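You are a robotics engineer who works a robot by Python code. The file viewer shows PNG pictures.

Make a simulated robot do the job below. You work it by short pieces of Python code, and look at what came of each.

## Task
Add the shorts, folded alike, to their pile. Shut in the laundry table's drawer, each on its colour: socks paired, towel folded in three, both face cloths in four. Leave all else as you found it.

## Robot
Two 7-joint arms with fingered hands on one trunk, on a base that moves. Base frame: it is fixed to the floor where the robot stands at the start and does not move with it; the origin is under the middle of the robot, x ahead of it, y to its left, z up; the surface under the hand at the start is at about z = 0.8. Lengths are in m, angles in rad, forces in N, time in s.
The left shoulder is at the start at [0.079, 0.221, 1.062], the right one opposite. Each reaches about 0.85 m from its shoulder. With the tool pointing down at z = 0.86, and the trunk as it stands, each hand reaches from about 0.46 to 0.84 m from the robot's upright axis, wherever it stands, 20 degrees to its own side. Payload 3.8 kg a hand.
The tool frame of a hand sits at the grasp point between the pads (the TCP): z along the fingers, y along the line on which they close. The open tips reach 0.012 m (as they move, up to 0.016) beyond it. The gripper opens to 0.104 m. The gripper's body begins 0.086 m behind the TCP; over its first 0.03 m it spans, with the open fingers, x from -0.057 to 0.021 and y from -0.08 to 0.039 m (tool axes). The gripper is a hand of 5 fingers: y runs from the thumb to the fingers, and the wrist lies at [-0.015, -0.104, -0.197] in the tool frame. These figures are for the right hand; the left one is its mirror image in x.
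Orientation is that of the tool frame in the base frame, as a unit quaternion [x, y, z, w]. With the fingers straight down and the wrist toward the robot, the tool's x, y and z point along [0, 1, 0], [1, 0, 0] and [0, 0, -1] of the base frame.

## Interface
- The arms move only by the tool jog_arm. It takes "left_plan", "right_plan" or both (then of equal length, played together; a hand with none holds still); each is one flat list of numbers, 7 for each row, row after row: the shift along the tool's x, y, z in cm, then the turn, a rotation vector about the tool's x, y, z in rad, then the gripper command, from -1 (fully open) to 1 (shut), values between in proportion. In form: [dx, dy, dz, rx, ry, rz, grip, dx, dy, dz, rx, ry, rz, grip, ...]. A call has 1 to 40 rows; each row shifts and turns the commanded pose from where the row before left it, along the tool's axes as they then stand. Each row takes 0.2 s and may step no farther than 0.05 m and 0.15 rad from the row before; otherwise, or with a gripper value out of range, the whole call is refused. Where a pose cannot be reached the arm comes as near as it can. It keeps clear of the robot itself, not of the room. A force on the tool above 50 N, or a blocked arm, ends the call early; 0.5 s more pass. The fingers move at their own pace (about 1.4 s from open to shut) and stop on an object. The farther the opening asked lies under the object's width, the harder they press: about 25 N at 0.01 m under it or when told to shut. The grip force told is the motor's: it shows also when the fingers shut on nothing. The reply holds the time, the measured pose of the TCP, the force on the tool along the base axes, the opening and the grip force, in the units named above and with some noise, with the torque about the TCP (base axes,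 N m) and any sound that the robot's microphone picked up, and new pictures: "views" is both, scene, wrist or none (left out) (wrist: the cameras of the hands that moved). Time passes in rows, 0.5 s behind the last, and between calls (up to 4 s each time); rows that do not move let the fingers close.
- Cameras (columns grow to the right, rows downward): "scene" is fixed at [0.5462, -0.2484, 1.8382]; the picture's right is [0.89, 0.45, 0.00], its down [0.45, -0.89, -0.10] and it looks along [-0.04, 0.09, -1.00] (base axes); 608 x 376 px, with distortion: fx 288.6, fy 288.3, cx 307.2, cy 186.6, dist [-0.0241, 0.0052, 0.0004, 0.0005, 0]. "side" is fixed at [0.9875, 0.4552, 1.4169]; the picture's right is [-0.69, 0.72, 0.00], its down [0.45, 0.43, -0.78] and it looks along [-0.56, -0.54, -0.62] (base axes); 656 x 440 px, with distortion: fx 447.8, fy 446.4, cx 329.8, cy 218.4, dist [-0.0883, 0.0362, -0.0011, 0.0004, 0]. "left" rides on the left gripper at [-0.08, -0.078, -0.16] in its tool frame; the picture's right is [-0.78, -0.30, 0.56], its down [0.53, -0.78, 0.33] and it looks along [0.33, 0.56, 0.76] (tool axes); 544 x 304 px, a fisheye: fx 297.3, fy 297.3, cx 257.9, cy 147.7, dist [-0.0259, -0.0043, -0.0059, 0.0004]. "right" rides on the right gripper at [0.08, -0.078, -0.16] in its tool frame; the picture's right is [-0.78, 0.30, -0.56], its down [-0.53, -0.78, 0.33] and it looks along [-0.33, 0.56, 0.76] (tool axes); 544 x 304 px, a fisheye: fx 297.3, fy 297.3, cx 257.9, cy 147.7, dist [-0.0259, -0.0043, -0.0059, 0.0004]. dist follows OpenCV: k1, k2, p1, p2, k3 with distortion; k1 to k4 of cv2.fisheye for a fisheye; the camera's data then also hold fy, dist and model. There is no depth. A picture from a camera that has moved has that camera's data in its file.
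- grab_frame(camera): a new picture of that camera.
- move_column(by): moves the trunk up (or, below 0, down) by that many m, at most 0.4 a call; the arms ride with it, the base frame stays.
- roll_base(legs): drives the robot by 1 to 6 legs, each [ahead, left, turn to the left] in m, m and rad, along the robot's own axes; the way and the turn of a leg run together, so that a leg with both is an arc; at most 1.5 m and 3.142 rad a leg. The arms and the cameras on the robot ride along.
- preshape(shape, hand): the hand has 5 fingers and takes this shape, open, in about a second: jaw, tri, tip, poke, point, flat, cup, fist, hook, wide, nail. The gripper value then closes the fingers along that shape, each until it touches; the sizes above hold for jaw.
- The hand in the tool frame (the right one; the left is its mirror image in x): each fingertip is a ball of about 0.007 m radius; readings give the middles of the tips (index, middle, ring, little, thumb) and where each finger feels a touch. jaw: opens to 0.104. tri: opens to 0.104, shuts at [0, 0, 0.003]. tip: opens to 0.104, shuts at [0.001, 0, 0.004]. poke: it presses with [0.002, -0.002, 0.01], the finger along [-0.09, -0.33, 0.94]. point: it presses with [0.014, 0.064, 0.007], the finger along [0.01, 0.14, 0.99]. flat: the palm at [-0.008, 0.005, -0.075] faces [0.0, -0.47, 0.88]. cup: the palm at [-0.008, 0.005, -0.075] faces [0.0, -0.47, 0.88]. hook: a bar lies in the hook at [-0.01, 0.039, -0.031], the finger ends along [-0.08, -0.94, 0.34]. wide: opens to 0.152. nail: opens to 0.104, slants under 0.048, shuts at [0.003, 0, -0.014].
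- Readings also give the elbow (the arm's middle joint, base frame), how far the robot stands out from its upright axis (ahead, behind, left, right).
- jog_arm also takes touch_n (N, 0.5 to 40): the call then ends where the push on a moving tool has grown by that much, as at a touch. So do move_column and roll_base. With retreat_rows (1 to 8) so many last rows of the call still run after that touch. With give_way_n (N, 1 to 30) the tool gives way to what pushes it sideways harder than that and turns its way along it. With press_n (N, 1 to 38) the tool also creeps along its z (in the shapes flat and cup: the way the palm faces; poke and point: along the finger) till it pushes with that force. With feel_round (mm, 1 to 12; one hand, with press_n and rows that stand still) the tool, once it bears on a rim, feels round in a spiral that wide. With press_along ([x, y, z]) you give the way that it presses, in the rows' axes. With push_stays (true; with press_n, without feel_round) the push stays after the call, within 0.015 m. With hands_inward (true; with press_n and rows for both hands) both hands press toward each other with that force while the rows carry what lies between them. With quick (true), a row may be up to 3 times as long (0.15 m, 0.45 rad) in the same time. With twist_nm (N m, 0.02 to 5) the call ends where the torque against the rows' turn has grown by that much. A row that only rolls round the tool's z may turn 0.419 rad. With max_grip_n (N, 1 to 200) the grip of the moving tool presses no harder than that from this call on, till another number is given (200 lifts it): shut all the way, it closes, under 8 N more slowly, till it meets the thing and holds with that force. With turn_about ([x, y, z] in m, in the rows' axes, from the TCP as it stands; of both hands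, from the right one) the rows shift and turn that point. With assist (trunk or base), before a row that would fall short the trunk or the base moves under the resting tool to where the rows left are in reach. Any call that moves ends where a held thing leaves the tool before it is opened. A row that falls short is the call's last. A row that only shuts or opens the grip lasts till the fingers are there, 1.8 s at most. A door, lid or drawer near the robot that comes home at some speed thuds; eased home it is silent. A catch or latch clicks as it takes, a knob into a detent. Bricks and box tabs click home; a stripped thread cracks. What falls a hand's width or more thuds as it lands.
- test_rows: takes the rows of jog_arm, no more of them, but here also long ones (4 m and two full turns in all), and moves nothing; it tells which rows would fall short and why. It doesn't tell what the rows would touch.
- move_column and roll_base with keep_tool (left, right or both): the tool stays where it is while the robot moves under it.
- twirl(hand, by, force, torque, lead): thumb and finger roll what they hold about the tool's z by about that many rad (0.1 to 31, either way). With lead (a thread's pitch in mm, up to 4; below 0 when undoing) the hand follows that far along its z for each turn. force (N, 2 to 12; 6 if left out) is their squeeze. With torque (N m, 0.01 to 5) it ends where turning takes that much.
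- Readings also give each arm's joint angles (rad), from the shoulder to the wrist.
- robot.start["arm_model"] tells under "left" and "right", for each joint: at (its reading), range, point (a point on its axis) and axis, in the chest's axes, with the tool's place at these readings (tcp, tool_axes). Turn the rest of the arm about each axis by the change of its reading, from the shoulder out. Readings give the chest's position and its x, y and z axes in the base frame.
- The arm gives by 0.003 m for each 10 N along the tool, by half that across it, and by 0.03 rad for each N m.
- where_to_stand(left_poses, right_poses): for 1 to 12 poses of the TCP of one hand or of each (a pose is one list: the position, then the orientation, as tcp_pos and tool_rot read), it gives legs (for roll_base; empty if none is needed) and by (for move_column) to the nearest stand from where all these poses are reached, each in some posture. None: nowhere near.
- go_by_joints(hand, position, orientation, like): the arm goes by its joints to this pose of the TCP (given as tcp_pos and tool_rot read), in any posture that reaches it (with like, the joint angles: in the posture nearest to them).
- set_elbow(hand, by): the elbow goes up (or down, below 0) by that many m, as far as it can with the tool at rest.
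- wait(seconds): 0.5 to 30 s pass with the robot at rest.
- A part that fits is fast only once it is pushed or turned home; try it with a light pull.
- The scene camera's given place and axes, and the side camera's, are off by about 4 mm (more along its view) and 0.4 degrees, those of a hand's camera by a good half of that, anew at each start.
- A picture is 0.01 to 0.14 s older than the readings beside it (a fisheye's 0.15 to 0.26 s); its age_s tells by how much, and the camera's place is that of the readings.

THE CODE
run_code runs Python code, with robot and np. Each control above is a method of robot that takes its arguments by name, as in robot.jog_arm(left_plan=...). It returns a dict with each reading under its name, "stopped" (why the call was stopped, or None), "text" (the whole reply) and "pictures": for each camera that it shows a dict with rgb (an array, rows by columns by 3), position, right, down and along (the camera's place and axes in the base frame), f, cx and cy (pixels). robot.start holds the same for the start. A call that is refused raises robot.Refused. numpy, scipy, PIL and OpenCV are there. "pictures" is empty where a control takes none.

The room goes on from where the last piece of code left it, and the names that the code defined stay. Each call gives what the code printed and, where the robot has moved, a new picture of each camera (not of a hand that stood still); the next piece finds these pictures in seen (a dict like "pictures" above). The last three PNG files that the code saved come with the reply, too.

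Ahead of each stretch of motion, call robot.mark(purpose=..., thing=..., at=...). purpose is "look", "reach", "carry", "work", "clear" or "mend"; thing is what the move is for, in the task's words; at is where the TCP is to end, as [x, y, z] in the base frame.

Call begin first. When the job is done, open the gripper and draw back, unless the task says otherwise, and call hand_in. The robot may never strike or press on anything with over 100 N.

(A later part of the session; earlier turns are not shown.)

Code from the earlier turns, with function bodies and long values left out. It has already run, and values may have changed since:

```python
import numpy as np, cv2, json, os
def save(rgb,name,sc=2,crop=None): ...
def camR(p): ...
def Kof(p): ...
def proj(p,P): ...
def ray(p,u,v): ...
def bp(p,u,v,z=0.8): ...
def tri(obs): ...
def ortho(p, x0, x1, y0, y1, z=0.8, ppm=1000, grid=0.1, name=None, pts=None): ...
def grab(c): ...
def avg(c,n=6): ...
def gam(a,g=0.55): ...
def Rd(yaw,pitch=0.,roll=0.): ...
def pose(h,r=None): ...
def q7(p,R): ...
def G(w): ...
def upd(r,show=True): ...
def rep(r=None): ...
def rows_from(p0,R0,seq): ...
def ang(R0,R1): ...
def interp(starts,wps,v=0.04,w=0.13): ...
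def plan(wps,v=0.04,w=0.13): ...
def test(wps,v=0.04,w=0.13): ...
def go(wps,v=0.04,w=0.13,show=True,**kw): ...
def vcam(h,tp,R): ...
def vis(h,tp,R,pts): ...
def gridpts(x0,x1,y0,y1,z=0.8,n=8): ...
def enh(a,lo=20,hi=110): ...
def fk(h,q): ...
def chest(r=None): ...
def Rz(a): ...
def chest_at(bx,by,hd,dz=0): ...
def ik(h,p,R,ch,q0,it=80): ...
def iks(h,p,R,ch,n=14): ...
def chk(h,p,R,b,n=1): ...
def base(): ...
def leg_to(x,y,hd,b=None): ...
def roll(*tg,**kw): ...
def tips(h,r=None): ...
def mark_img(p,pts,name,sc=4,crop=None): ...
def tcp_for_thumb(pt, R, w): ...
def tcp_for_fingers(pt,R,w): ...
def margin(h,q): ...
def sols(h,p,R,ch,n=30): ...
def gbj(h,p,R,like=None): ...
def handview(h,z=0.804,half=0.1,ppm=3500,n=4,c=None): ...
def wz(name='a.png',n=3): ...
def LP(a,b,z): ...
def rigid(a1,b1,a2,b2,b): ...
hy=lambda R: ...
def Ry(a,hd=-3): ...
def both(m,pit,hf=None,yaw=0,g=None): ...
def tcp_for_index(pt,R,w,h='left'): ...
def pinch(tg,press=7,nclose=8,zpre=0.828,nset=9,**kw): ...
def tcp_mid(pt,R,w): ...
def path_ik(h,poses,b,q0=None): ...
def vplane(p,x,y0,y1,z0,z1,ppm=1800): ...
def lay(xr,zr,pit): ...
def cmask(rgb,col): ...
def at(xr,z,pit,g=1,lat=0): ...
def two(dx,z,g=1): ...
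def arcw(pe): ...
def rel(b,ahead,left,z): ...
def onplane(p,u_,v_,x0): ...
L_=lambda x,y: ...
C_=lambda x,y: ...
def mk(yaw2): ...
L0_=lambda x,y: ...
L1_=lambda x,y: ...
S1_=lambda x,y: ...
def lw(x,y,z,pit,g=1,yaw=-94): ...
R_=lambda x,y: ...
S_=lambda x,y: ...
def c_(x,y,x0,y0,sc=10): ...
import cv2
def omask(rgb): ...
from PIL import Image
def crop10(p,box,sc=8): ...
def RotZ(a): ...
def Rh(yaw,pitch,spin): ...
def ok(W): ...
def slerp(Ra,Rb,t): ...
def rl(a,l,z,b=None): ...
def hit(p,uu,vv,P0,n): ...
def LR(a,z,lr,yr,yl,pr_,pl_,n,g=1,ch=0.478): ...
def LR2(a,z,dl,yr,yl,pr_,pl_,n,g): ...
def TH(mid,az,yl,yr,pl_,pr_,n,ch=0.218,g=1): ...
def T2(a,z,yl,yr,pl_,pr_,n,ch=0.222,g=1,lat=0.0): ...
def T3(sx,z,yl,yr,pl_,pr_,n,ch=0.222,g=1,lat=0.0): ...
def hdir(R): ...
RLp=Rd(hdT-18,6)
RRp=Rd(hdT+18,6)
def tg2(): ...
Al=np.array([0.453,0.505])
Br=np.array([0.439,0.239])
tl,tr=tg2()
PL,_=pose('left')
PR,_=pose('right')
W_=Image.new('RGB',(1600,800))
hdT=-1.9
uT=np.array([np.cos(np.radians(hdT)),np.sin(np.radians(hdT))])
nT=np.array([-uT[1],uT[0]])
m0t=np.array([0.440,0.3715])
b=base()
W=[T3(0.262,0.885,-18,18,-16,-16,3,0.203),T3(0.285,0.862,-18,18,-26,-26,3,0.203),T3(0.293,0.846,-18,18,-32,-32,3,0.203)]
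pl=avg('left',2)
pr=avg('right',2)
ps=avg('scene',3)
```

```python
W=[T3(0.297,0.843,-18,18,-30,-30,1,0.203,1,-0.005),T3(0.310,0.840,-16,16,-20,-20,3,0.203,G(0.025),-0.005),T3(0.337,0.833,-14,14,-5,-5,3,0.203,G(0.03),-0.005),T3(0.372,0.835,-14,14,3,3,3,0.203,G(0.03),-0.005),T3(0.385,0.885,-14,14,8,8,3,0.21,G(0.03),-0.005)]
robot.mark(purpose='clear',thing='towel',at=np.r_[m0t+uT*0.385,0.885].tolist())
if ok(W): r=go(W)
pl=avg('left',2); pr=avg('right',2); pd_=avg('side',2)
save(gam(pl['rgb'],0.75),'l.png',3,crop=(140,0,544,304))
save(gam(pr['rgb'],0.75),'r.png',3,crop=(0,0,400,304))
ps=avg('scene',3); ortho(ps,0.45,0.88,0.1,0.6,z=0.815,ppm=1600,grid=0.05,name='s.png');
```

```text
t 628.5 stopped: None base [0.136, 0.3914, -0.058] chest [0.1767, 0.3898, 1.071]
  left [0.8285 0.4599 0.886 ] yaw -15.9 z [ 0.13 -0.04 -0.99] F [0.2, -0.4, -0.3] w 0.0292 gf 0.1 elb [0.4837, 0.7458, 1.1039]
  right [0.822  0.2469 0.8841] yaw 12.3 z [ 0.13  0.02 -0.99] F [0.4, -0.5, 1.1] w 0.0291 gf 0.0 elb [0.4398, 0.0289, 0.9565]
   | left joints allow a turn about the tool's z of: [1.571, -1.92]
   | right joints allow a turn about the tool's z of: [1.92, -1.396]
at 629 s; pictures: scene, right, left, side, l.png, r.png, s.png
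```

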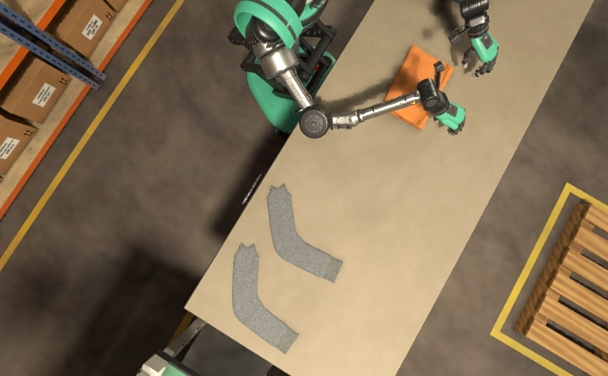

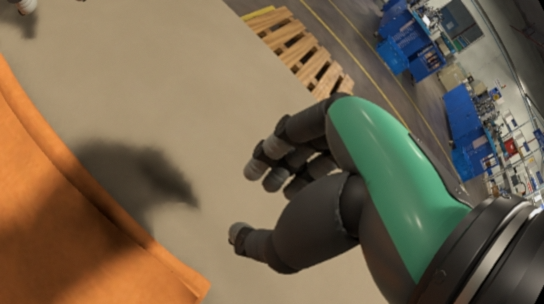

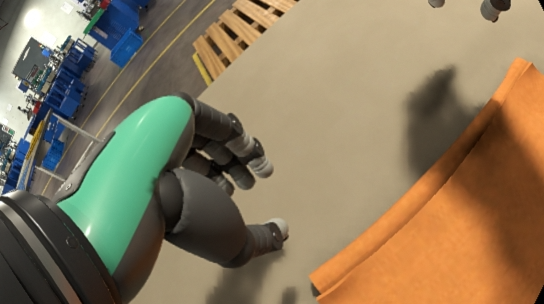

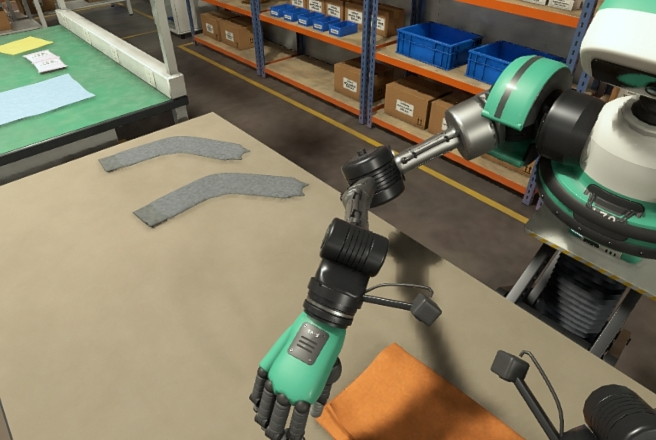

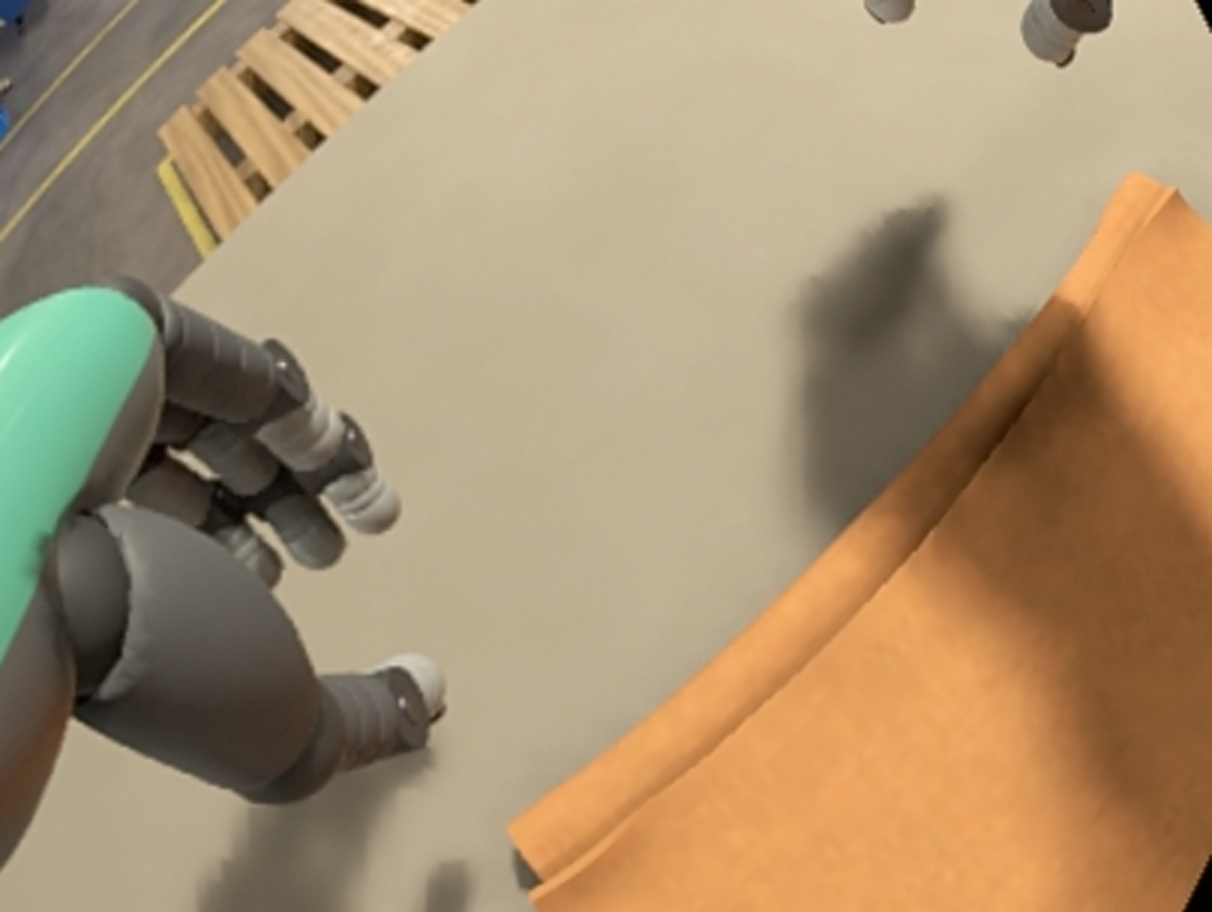

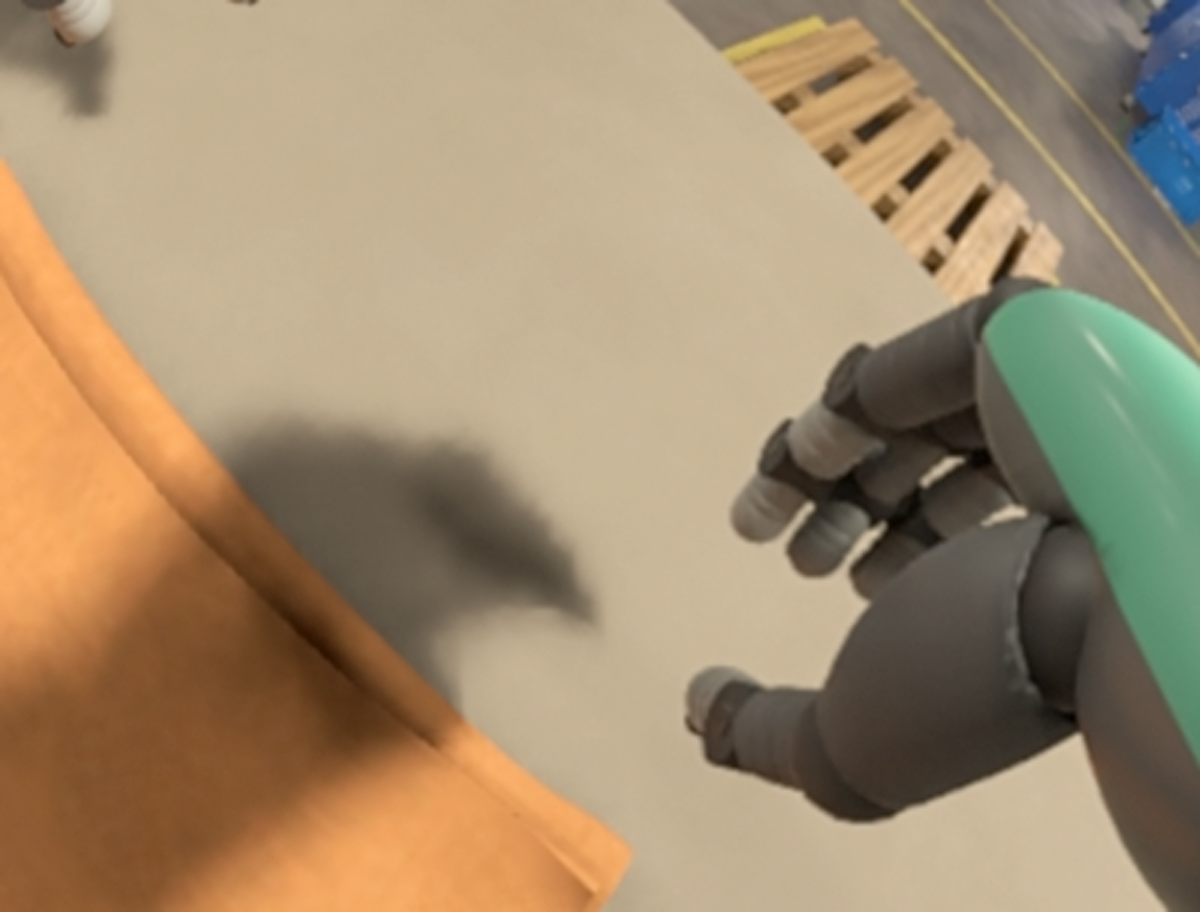

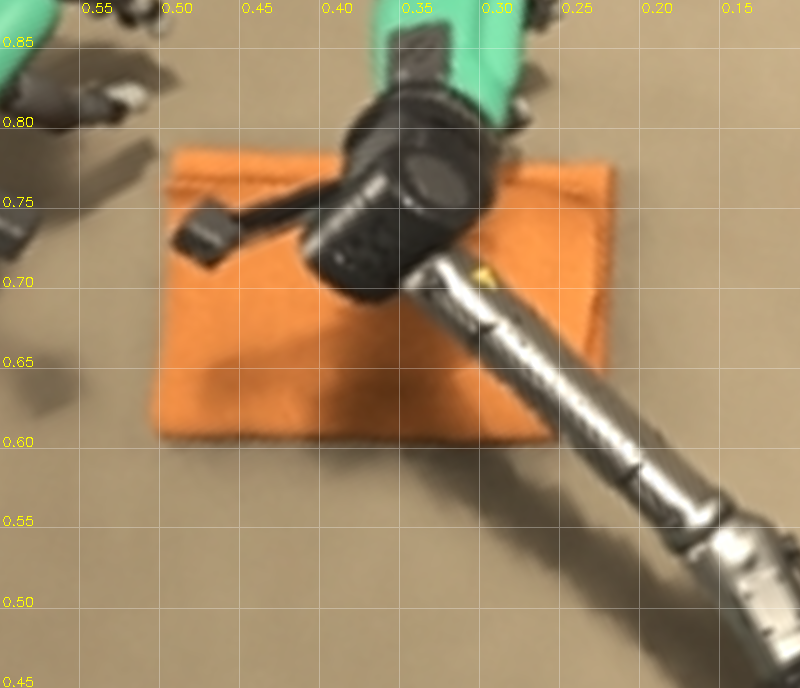

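```python
ps=avg('scene',8)
ppm=2000; x0,x1,y0,y1=0.34,0.80,-0.76,-0.12
X,Y=np.meshgrid(x1-(np.arange(int((x1-x0)*ppm))+.5)/ppm, y1-(np.arange(int((y1-y0)*ppm))+.5)/ppm, indexing='ij')
P=np.stack([X.ravel(),Y.ravel(),np.full(X.size,0.803)],1)
uv=np.array(proj(ps,P)); uv=uv if uv.shape[1]==2 else uv.T
im=cv2.remap(ps['rgb'].astype('float32'),uv[:,0].reshape(X.shape).astype('float32'),uv[:,1].reshape(X.shape).astype('float32'),cv2.INTER_CUBIC)
rb=im[...,2]/(im[...,0]+1)
print(np.percentile(rb,[5,25,50,75,90,97]))
m=((rb>0.84)&(im.sum(2)>300)&(X>0.357+0.069*Y+0.008)).astype('uint8')
m=cv2.morphologyEx(m,cv2.MORPH_OPEN,np.ones((5,5),'uint8'))
cs,_=cv2.findContours(m,cv2.RETR_EXTERNAL,cv2.CHAIN_APPROX_NONE)
cs=sorted(cs,key=cv2.contourArea)[::-1][:2]
OUT=sorted([np.stack([x1-(c[:,0,1]+.5)/ppm,y1-(c[:,0,0]+.5)/ppm],1) for c in cs],key=lambda o:-o[:,1].mean())
print([cv2.contourArea(c)/ppm**2 for c in cs])
from scipy.spatial import cKDTree
def icp(src,dst,a0=9):
    a=np.radians(a0); Rm=np.array([[np.cos(a),-np.sin(a)],[np.sin(a),np.cos(a)]]); t=dst.mean(0)-Rm@src.mean(0); T=cKDTree(dst)
    for _ in range(60):
        q=src@Rm.T+t; d,i=T.query(q); A=src-src.mean(0); B=dst[i]-dst[i].mean(0)
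        U,S,Vt=np.linalg.svd(A.T@B); Rm=(U@Vt).T; t=dst[i].mean(0)-Rm@src.mean(0)
    return Rm,t,d
Rs,ts,d=icp(OUT[1],OUT[0]); print(np.degrees(np.arctan2(Rs[1,0],Rs[0,0])),ts,d.mean(),d.max())
pts=[np.r_[p,0.803] for p in (OUT[1]@Rs.T+ts)[::25]]
ortho(ps,x0,x1,y0,y1,z=0.803,ppm=2000,grid=0.05,name='s.png',pts=pts);
```

```text
[0.6798 0.6862 0.691  0.7517 0.8762 0.8828]
[0.02976325, 0.02881775]
9.311612662407263 [-0.0686  0.1672] 0.001612221163666693 0.012255360090563399
at 629 s; pictures: s.png
```

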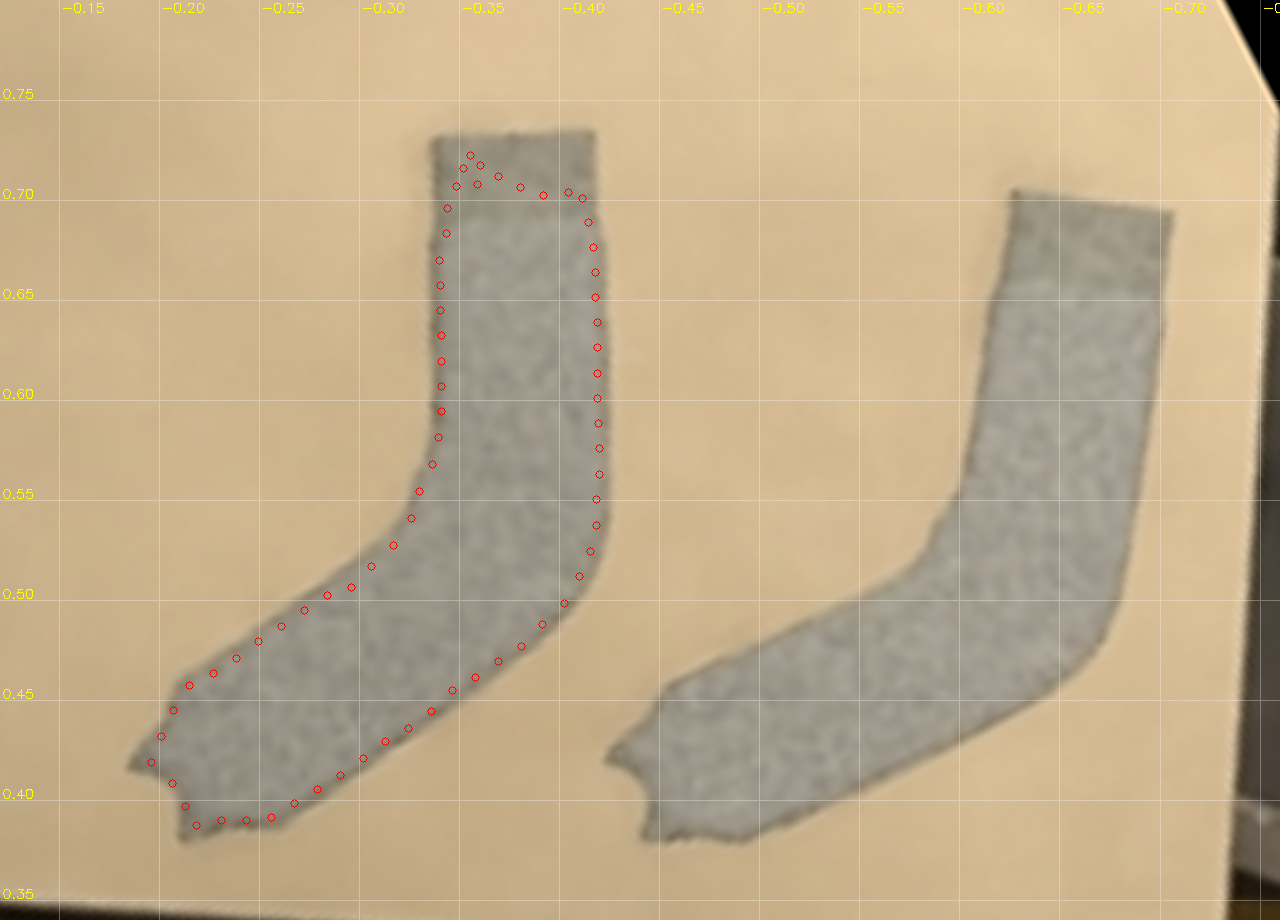

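```python
def dv(az): return np.array([np.cos(np.radians(az)),np.sin(np.radians(az))])
toe2=np.array([0.405,-0.443]); cuff2=np.array([0.699,-0.667]); w=0.04
RLs=Rd(-66,5); RRs=Rd(-8,0)
tl=tcp_for_thumb(np.r_[toe2+0.009*dv(114),0.8],RLs,w); tr=tcp_for_fingers(np.r_[cuff2-0.007*dv(-8.3)+0.006*dv(81.7),0.8],RRs,w)
print(tl,tr)
def mv(p): return np.r_[Rs@p[:2]+ts,p[2]]
bS=(-0.02,-0.385,-4)
path_ik('left',[(np.r_[tl[:2],0.81],RLs),(np.r_[tl[:2],0.96],RLs),(mv(np.r_[tl[:2],0.96])+[-0.05,-0.10,0],Rd(-57,5)),(mv(np.r_[tl[:2],0.81]),Rd(-57,5))],bS)
path_ik('right',[(np.r_[tr[:2],0.81],RRs),(np.r_[tr[:2],0.96],RRs),(mv(np.r_[tr[:2],0.96])+[-0.05,-0.10,0],Rd(1,0)),(mv(np.r_[tr[:2],0.81]),Rd(1,0))],bS)
```

```text
[ 0.4125 -0.4598  0.8024] [ 0.6657 -0.6562  0.8   ]
   left [ 0.412 -0.46   0.81 ] [ 1.94  0.67 -1.89  2.13  1.11 -0.66  0.61] err 0.000 m 0.38 [ 0.33 -0.03  1.08]
   left [ 0.412 -0.46   0.96 ] [ 2.22  0.7  -1.71  2.11  1.63 -0.83  0.41] err 0.000 m 0.40 [ 0.31 -0.02  1.15]
   left [ 0.363 -0.32   0.96 ] [ 2.29  1.27 -1.7   2.47  1.7  -0.97  0.34] err 0.007 m 0.04 [0.2  0.09 1.11]
   left [ 0.413 -0.22   0.81 ] [ 1.99  1.55 -1.97  2.34  1.54 -0.68 -0.19] err 0.000 m 0.17 [0.13 0.12 1.06]
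   right [ 0.666 -0.656  0.81 ] [ 1.27  0.61 -0.86  1.36  0.69 -1.26  0.61] err 0.000 m 0.74 [ 0.26 -0.78  0.95]
   right [ 0.666 -0.656  0.96 ] [ 1.53  0.57 -0.8   1.32  0.78 -1.53  0.53] err 0.000 m 0.48 [ 0.29 -0.77  1.01]
   right [ 0.645 -0.473  0.96 ] [ 1.57  0.28 -0.92  1.36  0.72 -1.59  0.69] err 0.000 m 0.41 [ 0.32 -0.69  1.01]
   right [ 0.695 -0.373  0.81 ] [ 1.49 -0.07 -1.08  0.83  0.56 -1.21  0.74] err 0.000 m 0.33 [ 0.33 -0.58  0.98]
at 629 s; pictures: none, as the robot has not moved
```

```python
bS=(-0.035,-0.385,-4)
robot.mark(purpose='reach',thing='socks',at=np.r_[tl[:2],0.85].tolist())
r=roll(bS)
W=[{'left':(np.array([0.53,-0.38,0.89]),Rd(-42,6),G(w)),'right':(np.array([0.655,-0.60,0.88]),Rd(2,4),G(w)),'n':5},
   {'left':(np.r_[tl[:2],0.85],RLs,G(w)),'right':(np.r_[tr[:2],0.85],RRs,G(w)),'n':5}]
if ok(W):
    r=go(W)
    pl=avg('left',3); pr=avg('right',3)
    ortho(pl,0.33,0.49,-0.54,-0.36,z=0.803,ppm=4500,grid=0.02,name='l.png',pts=[np.r_[toe2,0.803]])
    ortho(pr,0.59,0.75,-0.75,-0.57,z=0.803,ppm=4500,grid=0.02,name='r.png',pts=[np.r_[cuff2,0.803]])
```

```text
t 633.2 stopped: None base [-0.0364, -0.3833, -0.068] chest [0.0061, -0.3892, 1.0725]
  left [ 0.66   -0.3298  0.885 ] yaw -16.7 z [ 0.13 -0.04 -0.99] F [0.3, -0.2, -0.1] w 0.0292 gf 0.1 elb [0.3153, -0.0381, 1.1043]
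  right [ 0.6474 -0.5419  0.8835] yaw 11.5 z [ 0.13  0.02 -0.99] F [-0.3, -0.2, -0.6] w 0.0291 gf 0.1 elb [0.2626, -0.7552, 0.9572]
t 636.5 stopped: None base [-0.0364, -0.3831, -0.068] chest [0.0055, -0.3898, 1.0734]
  left [ 0.4131 -0.4577  0.8506] yaw -66.0 z [ 0.04 -0.08 -1.  ] F [0.3, -0.2, -0.7] w 0.0386 gf 0.0 elb [0.3108, -0.026, 1.0965]
  right [ 0.6664 -0.657   0.8502] yaw -7.9 z [ 0. -0. -1.] F [-0.1, 0.7, -0.3] w 0.0389 gf 0.0 elb [0.2605, -0.7664, 0.9695]
   | left joints allow a turn about the tool's z of: [3.316, -2.618]
   | right joints allow a turn about the tool's z of: [1.396, -1.222]
at 637 s; pictures: scene, right, left, side, l.png, r.png
```

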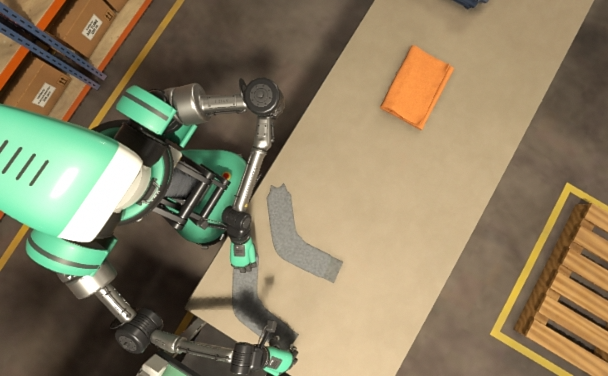

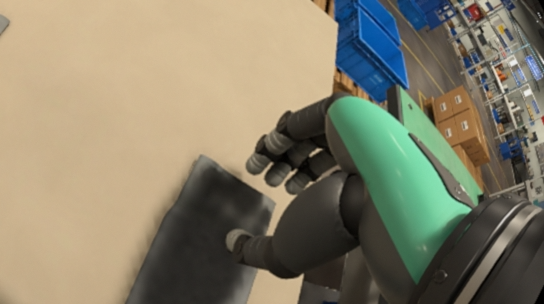

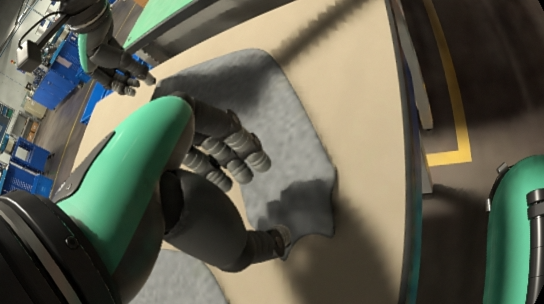

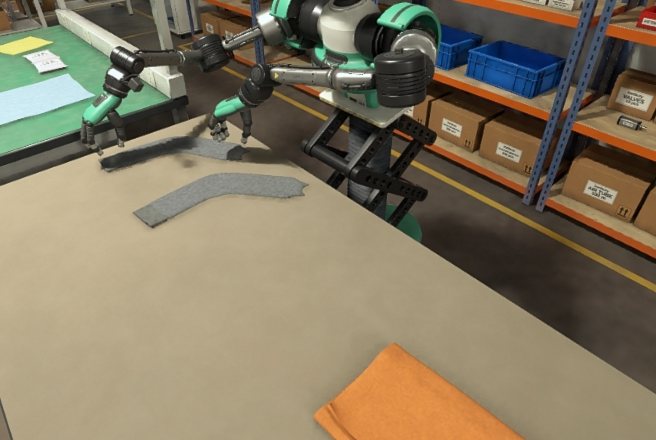

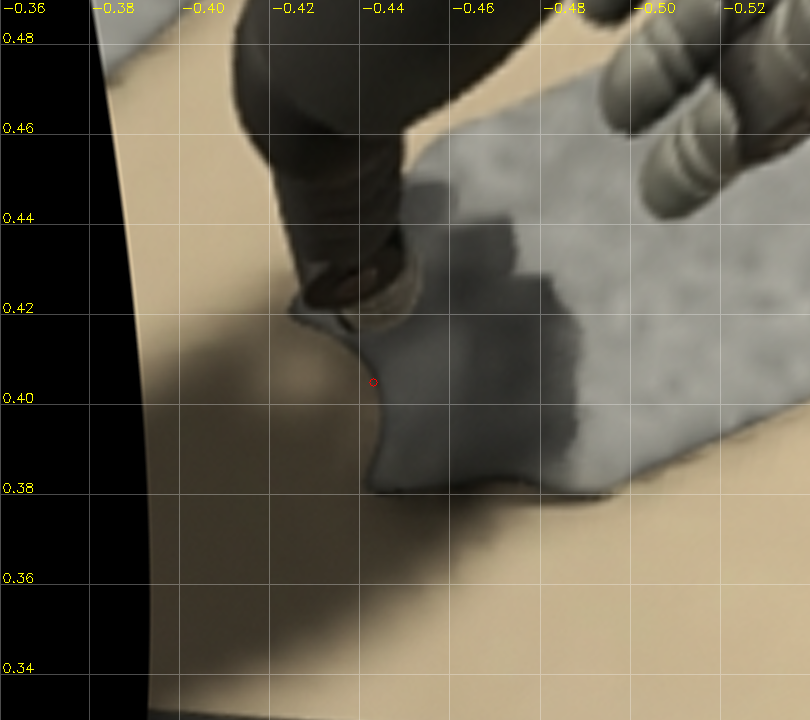

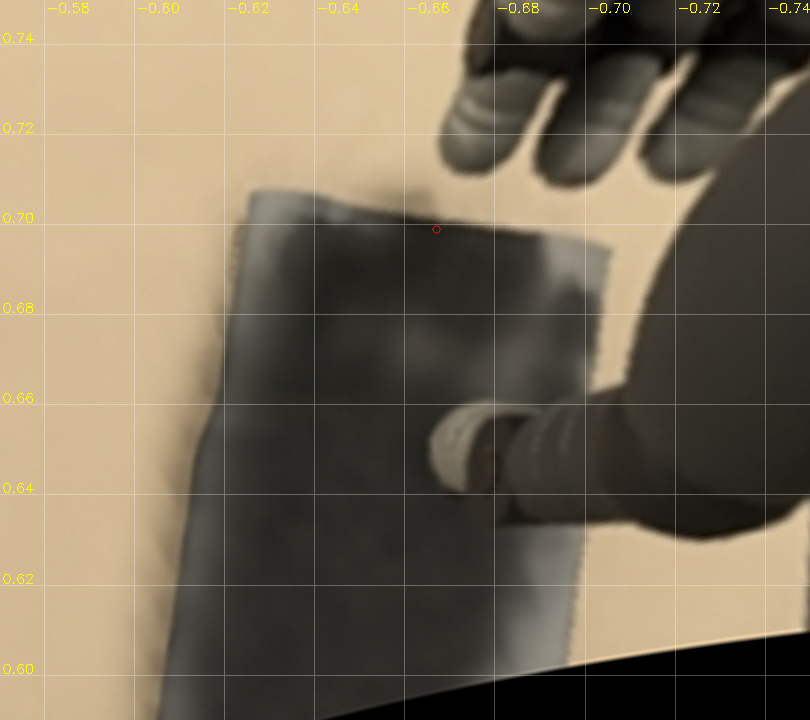

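```python
tr=tcp_for_fingers(np.r_[cuff2+[0.002,0.002]-0.006*dv(-8.3)+0.003*dv(81.7),0.8],RRs,w)
robot.mark(purpose='reach',thing='socks',at=np.r_[tl[:2],0.81].tolist())
r=pinch({'left':(tl[:2],RLs,0.010),'right':(tr[:2],RRs,-0.013)},press=7,nclose=7,zpre=0.822,nset=6,max_grip_n=15)
PL0,_=pose('left'); PR0,_=pose('right')
pl=avg('left',2); pr=avg('right',2)
W_=Image.new('RGB',(1600,800))
W_.paste(crop10(pl,(180,110,340,270),5),(0,0)); W_.paste(crop10(pr,(170,110,330,270),5),(800,0)); W_.save('a.png')
ps=avg('scene',3); ortho(ps,0.34,0.80,-0.76,-0.12,z=0.803,ppm=1500,grid=0.05,name='s.png',pts=[np.r_[p,0.803] for p in OUT[1][::25]]);
```

```text
pressed {'left': (array([ 0.4121, -0.4621,  0.8144]), [0.8, -0.6, 7.4], [0.15, 0.08, -0.02]), 'right': (array([ 0.6688, -0.656 ,  0.813 ]), [-0.2, 0.2, 7.4], [0.03, 0.08, 0.02])} None
t 641.3 stopped: None base [-0.0364, -0.3831, -0.068] chest [0.0031, -0.3901, 1.0733]
  left [ 0.4152 -0.4719  0.8118] yaw -65.9 z [ 0.04 -0.08 -1.  ] F [1.7, 1.4, 7.6] w 0.009 gf 14.7 elb [0.3168, -0.0399, 1.0753]
  right [ 0.655  -0.6552  0.8127] yaw -8.0 z [ 0.01 -0.   -1.  ] F [0.9, -1.0, 7.9] w 0.01 gf 15.2 elb [0.2439, -0.7711, 0.9478]
   | left joints allow a turn about the tool's z of: [3.142, -2.618]
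   | right joints allow a turn about the tool's z of: [1.396, -1.222]
at 641 s; pictures: scene, right, left, side, a.png, s.png
```

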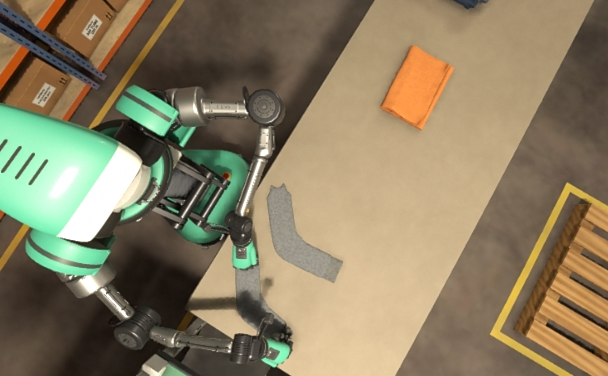

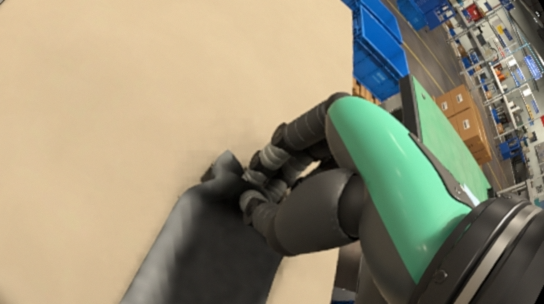

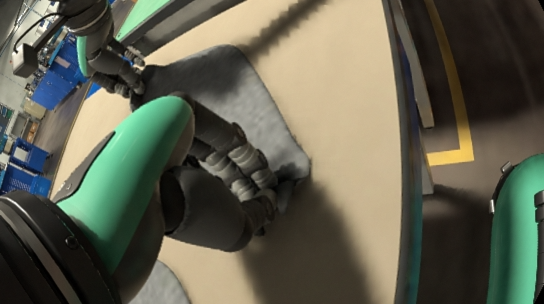

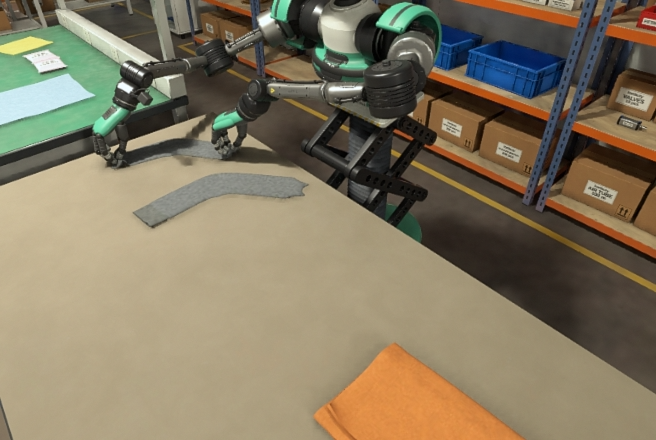

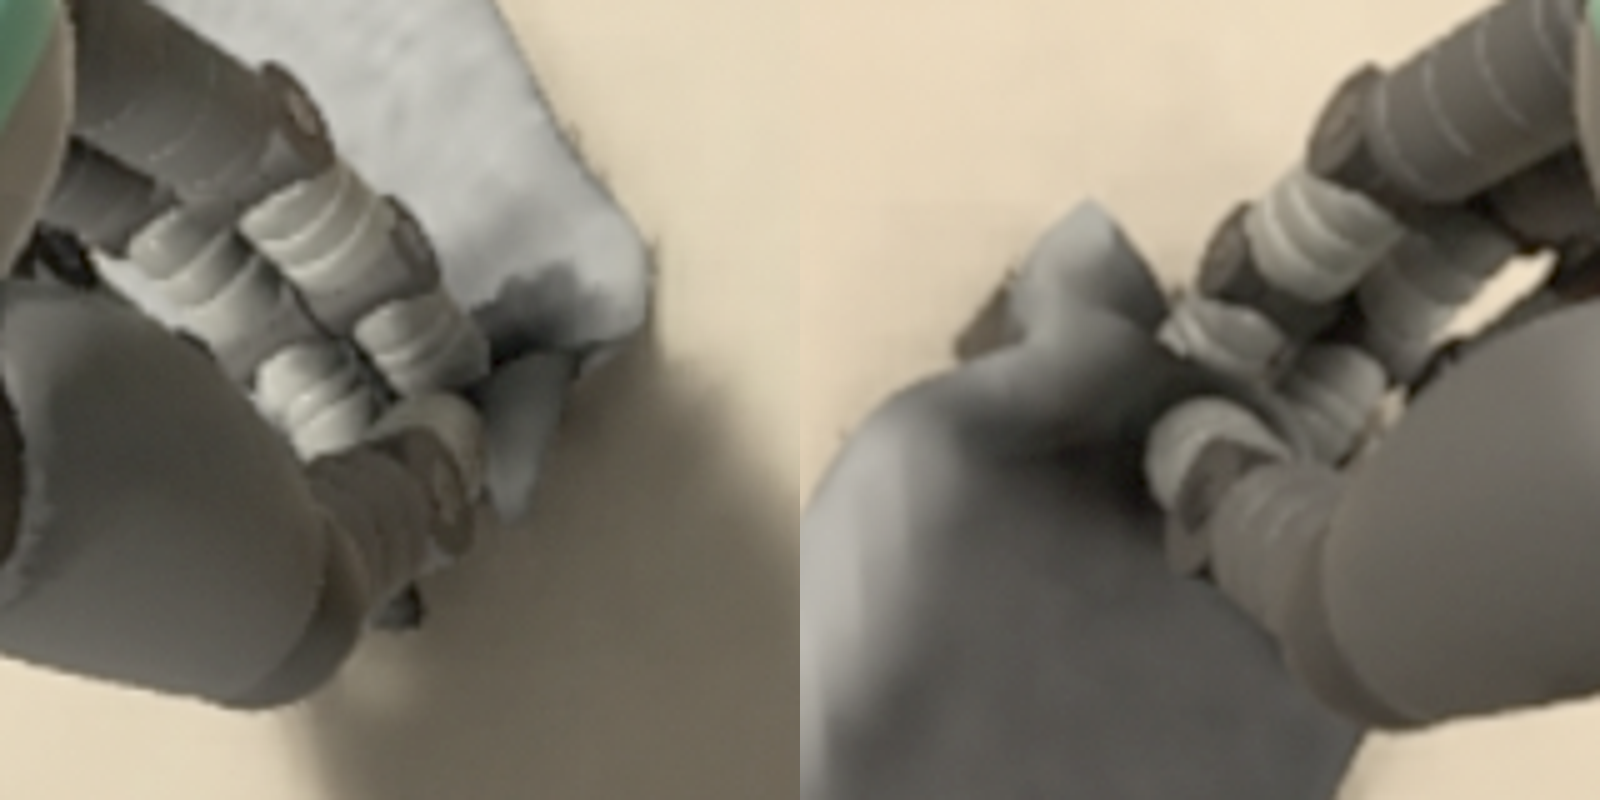

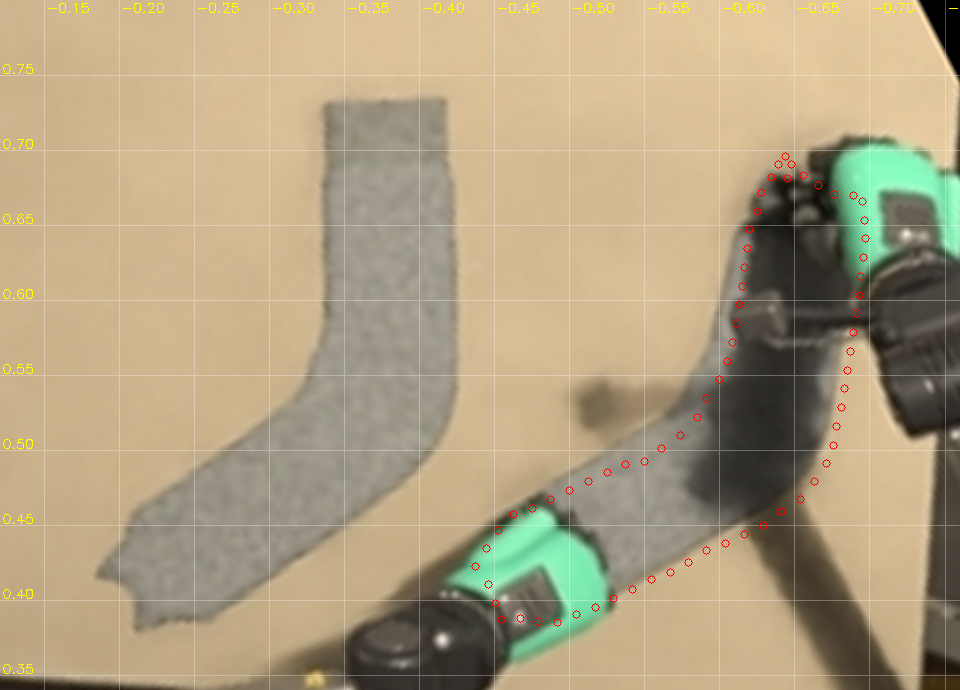

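```python
FL=mv(PL0); FR=mv(PR0); cd=(FR-FL); cd[2]=0; cd/=np.linalg.norm(cd); cn=np.array([-cd[1],cd[0],0])
FL=FL+0.006*cd; FR=FR-0.006*cd; print(FL,FR,cd,cn)
def SK(off,z,n,yl=-57,yr=1.3,g=1,pl_=5): 
    a=FL-off*cn; b=FR-off*cn; a[2]=b[2]=z
    return {'left':(a,Rd(yl,pl_),g),'right':(b,Rd(yr,0),g),'n':n}
c0=(PR0-PL0)/np.linalg.norm(PR0-PL0)
W=[{'left':(PL0+0.003*c0+[0,0.003,0.04],RLs,1),'right':(PR0-0.003*c0+[0,0.003,0.04],RRs,1),'n':3},
   {'left':(PL0+0.005*c0+[0,0.04,0.115],Rd(-66,7),1),'right':(PR0-0.005*c0+[0,0.045,0.115],Rd(-6,0),1),'n':4},
   SK(0.10,0.95,6,-62,1.3,1,9)]
if ok(W):
    robot.mark(purpose='carry',thing='socks (one onto the other)',at=FL.tolist())
    r=go(W,max_grip_n=15)
```

```text
[ 0.4228 -0.2341  0.8118] [ 0.6785 -0.3706  0.8127] [ 0.8823 -0.4707  0.    ] [0.4707 0.8823 0.    ]
t 644.5 stopped: None base [-0.0363, -0.3831, -0.068] chest [0.0059, -0.3905, 1.071]
  left [ 0.3779 -0.3201  0.9482] yaw -62.1 z [ 0.07 -0.13 -0.99] F [0.5, -0.2, 0.0] w 0.0029 gf 15.0 elb [0.1795, 0.0945, 1.094]
  right [ 0.6326 -0.4577  0.9444] yaw 1.3 z [-0.01  0.   -1.  ] F [-0.6, -0.5, -0.2] w 0.0065 gf 14.8 elb [0.3134, -0.6744, 1.0034]
   | left joints allow a turn about the tool's z of: [3.316, -0.349]
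   | right joints allow a turn about the tool's z of: [1.222, -1.396]
at 645 s; pictures: scene, right, left, side
```

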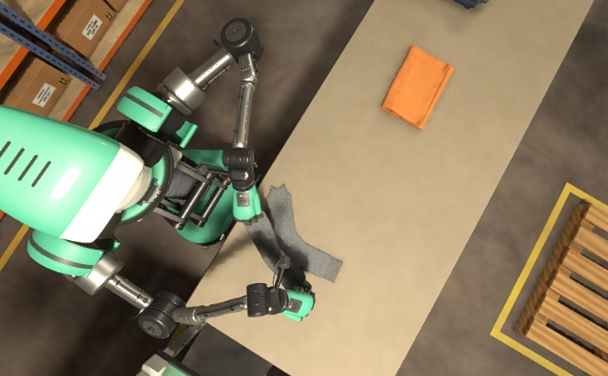

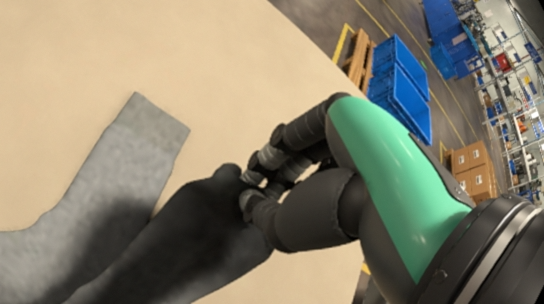

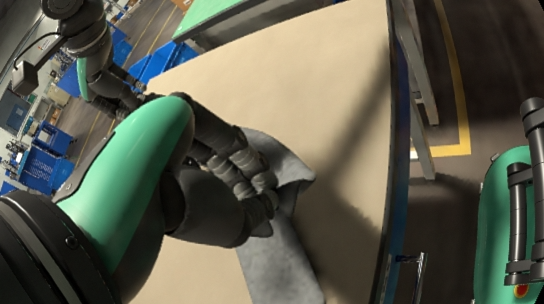

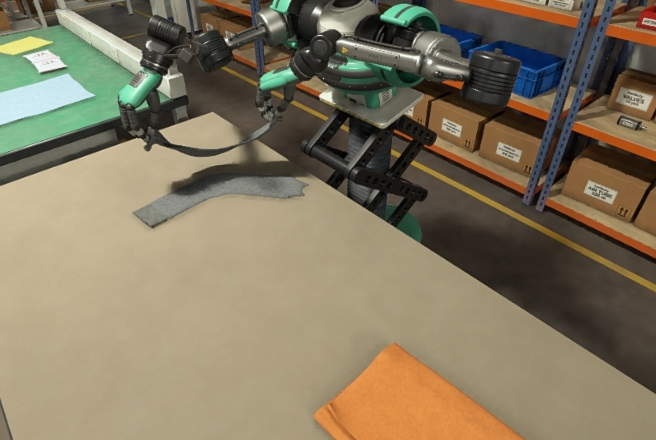

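```python
ps=avg('scene',3); pd_=avg('side',3)
save(gam(pd_['rgb'],0.7),'d.png',7,crop=(120,85,320,235))
save(gam(ps['rgb'],0.6),'s.png',8,crop=(220,175,360,325))
ortho(ps,0.34,0.80,-0.60,-0.12,z=0.87,ppm=1800,grid=0.05,name='a.png',pts=[np.r_[p,0.87] for p in OUT[0][::25]]);
```

```text
at 646 s; pictures: d.png, s.png, a.png
```

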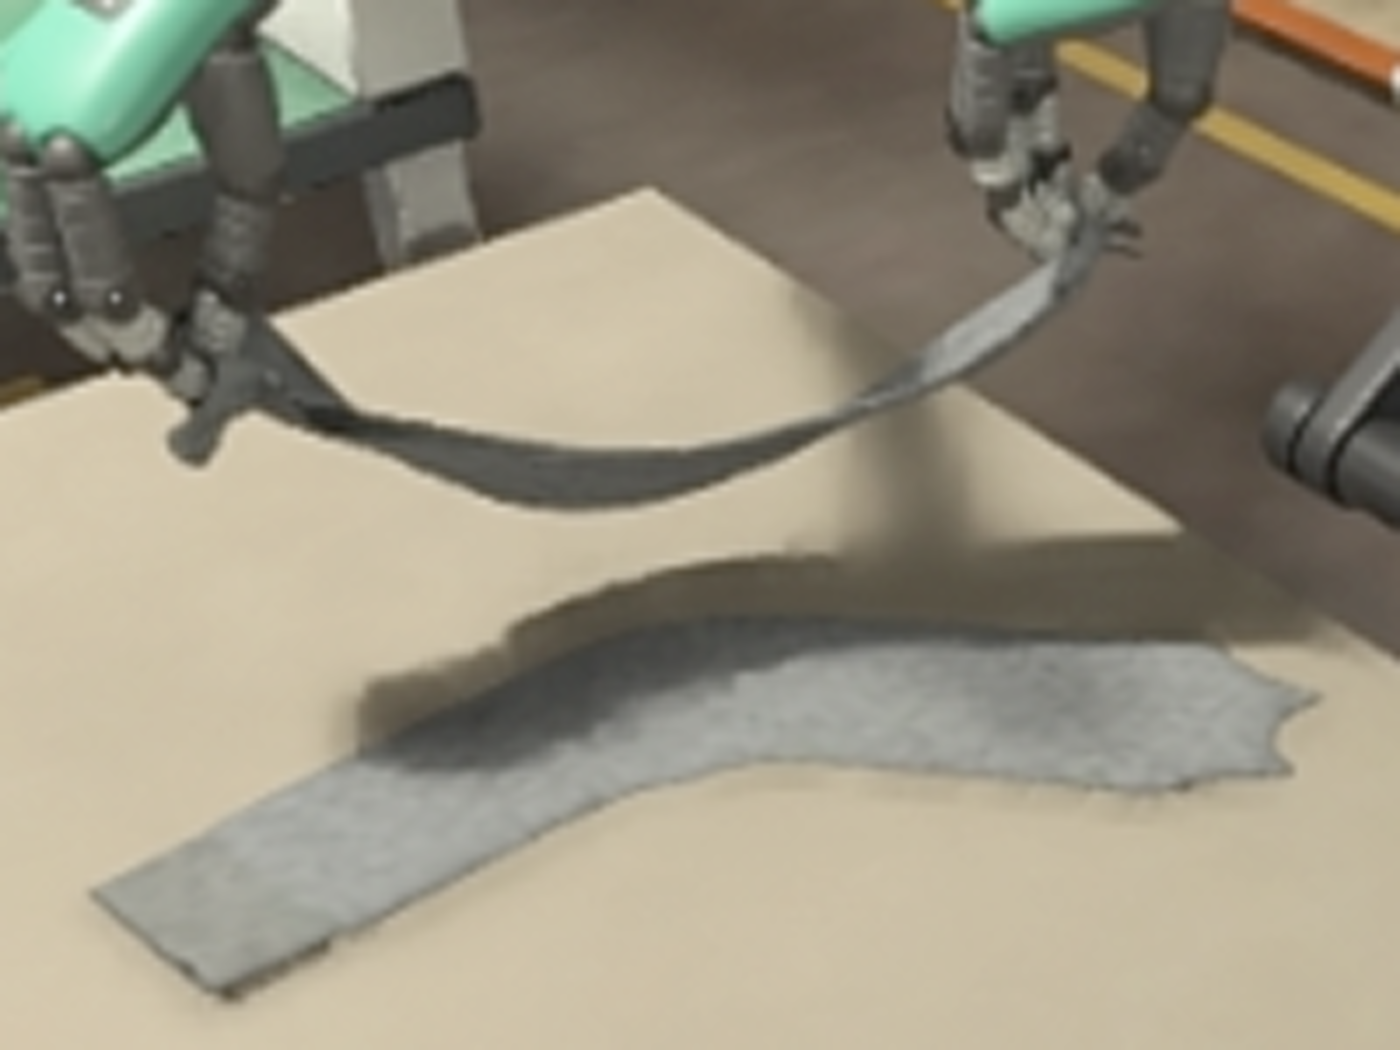

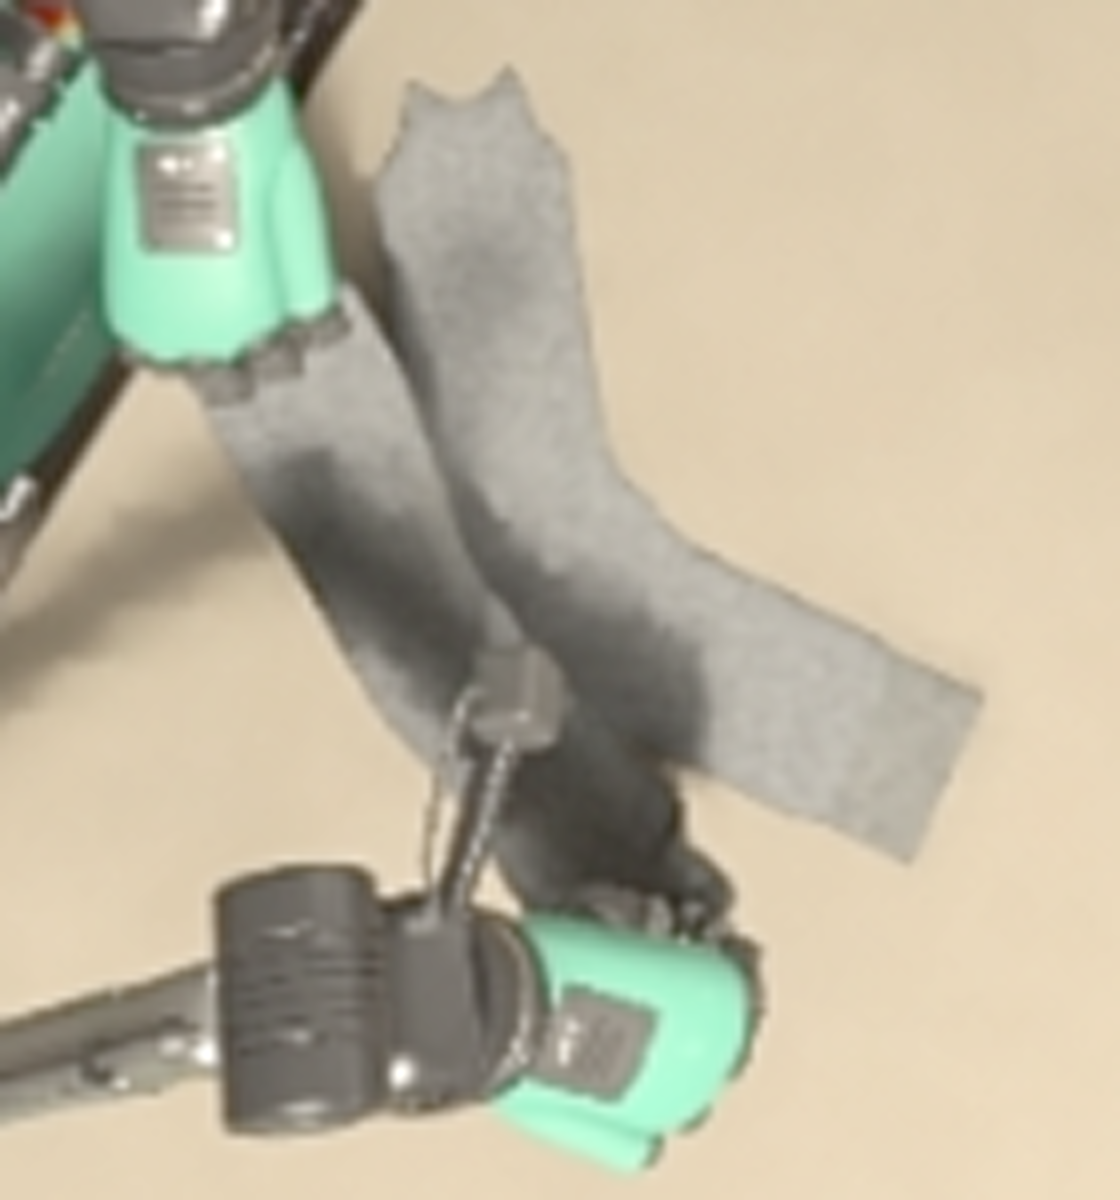

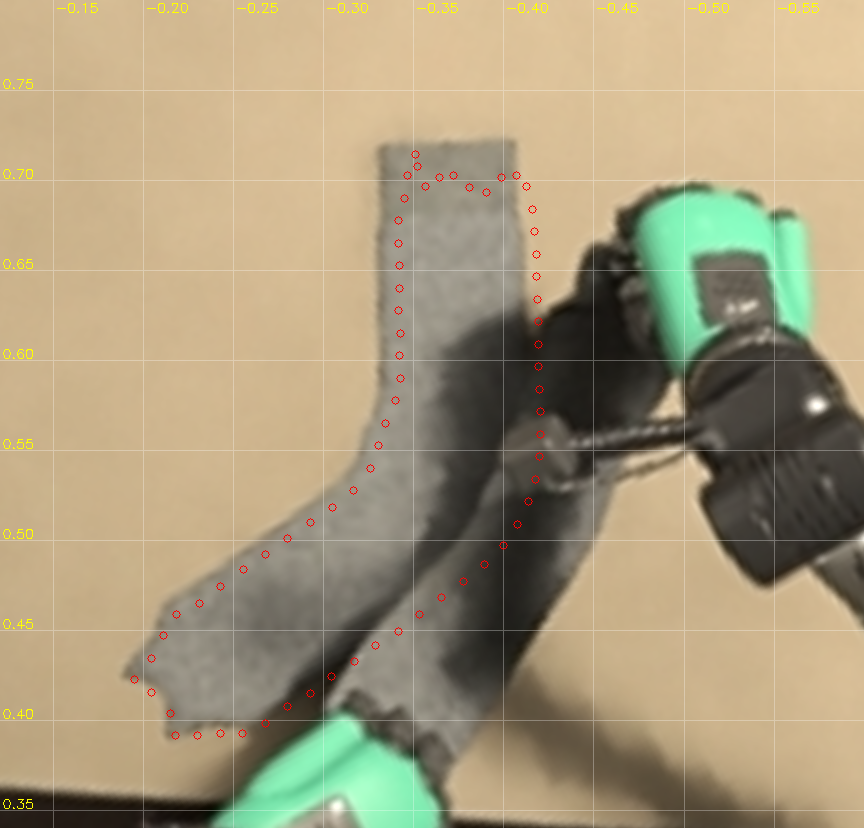

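```python
H,res=tri([(pd_,120+625/7-.5,85+508/7-.5),(ps,220+395/8-.5,175+735/8-.5)]); print(H,res)
H1=np.array([0.512,-0.413]); print('to go along n',(H1-H[:2])@cn[:2],'along chord',(H1-H[:2])@cd[:2],'final heel offset',(FL[:2]-H1)@cn[:2])
```

```text
[ 0.5008 -0.4584  0.8329] [0.0093 0.0093]
to go along n 0.04531272050392952 along chord -0.011463001686586701 final heel offset 0.11580354587156785
at 646 s; pictures: none, as the robot has not moved
```

```python
W=[SK(0.058,0.93,3,-60,1.3,1,8),SK(0.046,0.905,3,-59,1.3,1,7),SK(0.027,0.88,3,-58),SK(0.011,0.853,3),SK(0.002,0.833,2),SK(0,0.825,2)]
if ok(W): r=go(W,max_grip_n=15)
ps=avg('scene',3); pl=avg('left',2); pr=avg('right',2)
ortho(ps,0.34,0.80,-0.50,-0.12,z=0.806,ppm=2000,grid=0.05,name='s.png',pts=[np.r_[p,0.806] for p in OUT[0][::40]])
save(gam(pl['rgb'],0.6),'l.png',3,crop=(100,0,444,304)); save(gam(pr['rgb'],0.6),'r.png',3,crop=(0,60,400,304))
```

```text
t 650.3 stopped: None base [-0.0364, -0.3831, -0.068] chest [0.0051, -0.3905, 1.0727]
  left [ 0.4231 -0.236   0.8232] yaw -57.3 z [ 0.04 -0.08 -1.  ] F [0.1, -0.3, 0.0] w 0.0029 gf 14.7 elb [0.1425, 0.1073, 1.0613]
  right [ 0.68   -0.3706  0.8244] yaw 1.5 z [-0. -0. -1.] F [0.6, -0.2, 0.2] w 0.0065 gf 14.8 elb [0.3138, -0.5866, 1.0038]
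   | left joints allow a turn about the tool's z of: [3.142, -2.618]
   | right joints allow a turn about the tool's z of: [0.524, -0.873]
at 651 s; pictures: scene, right, left, side, s.png, l.png, r.png
```

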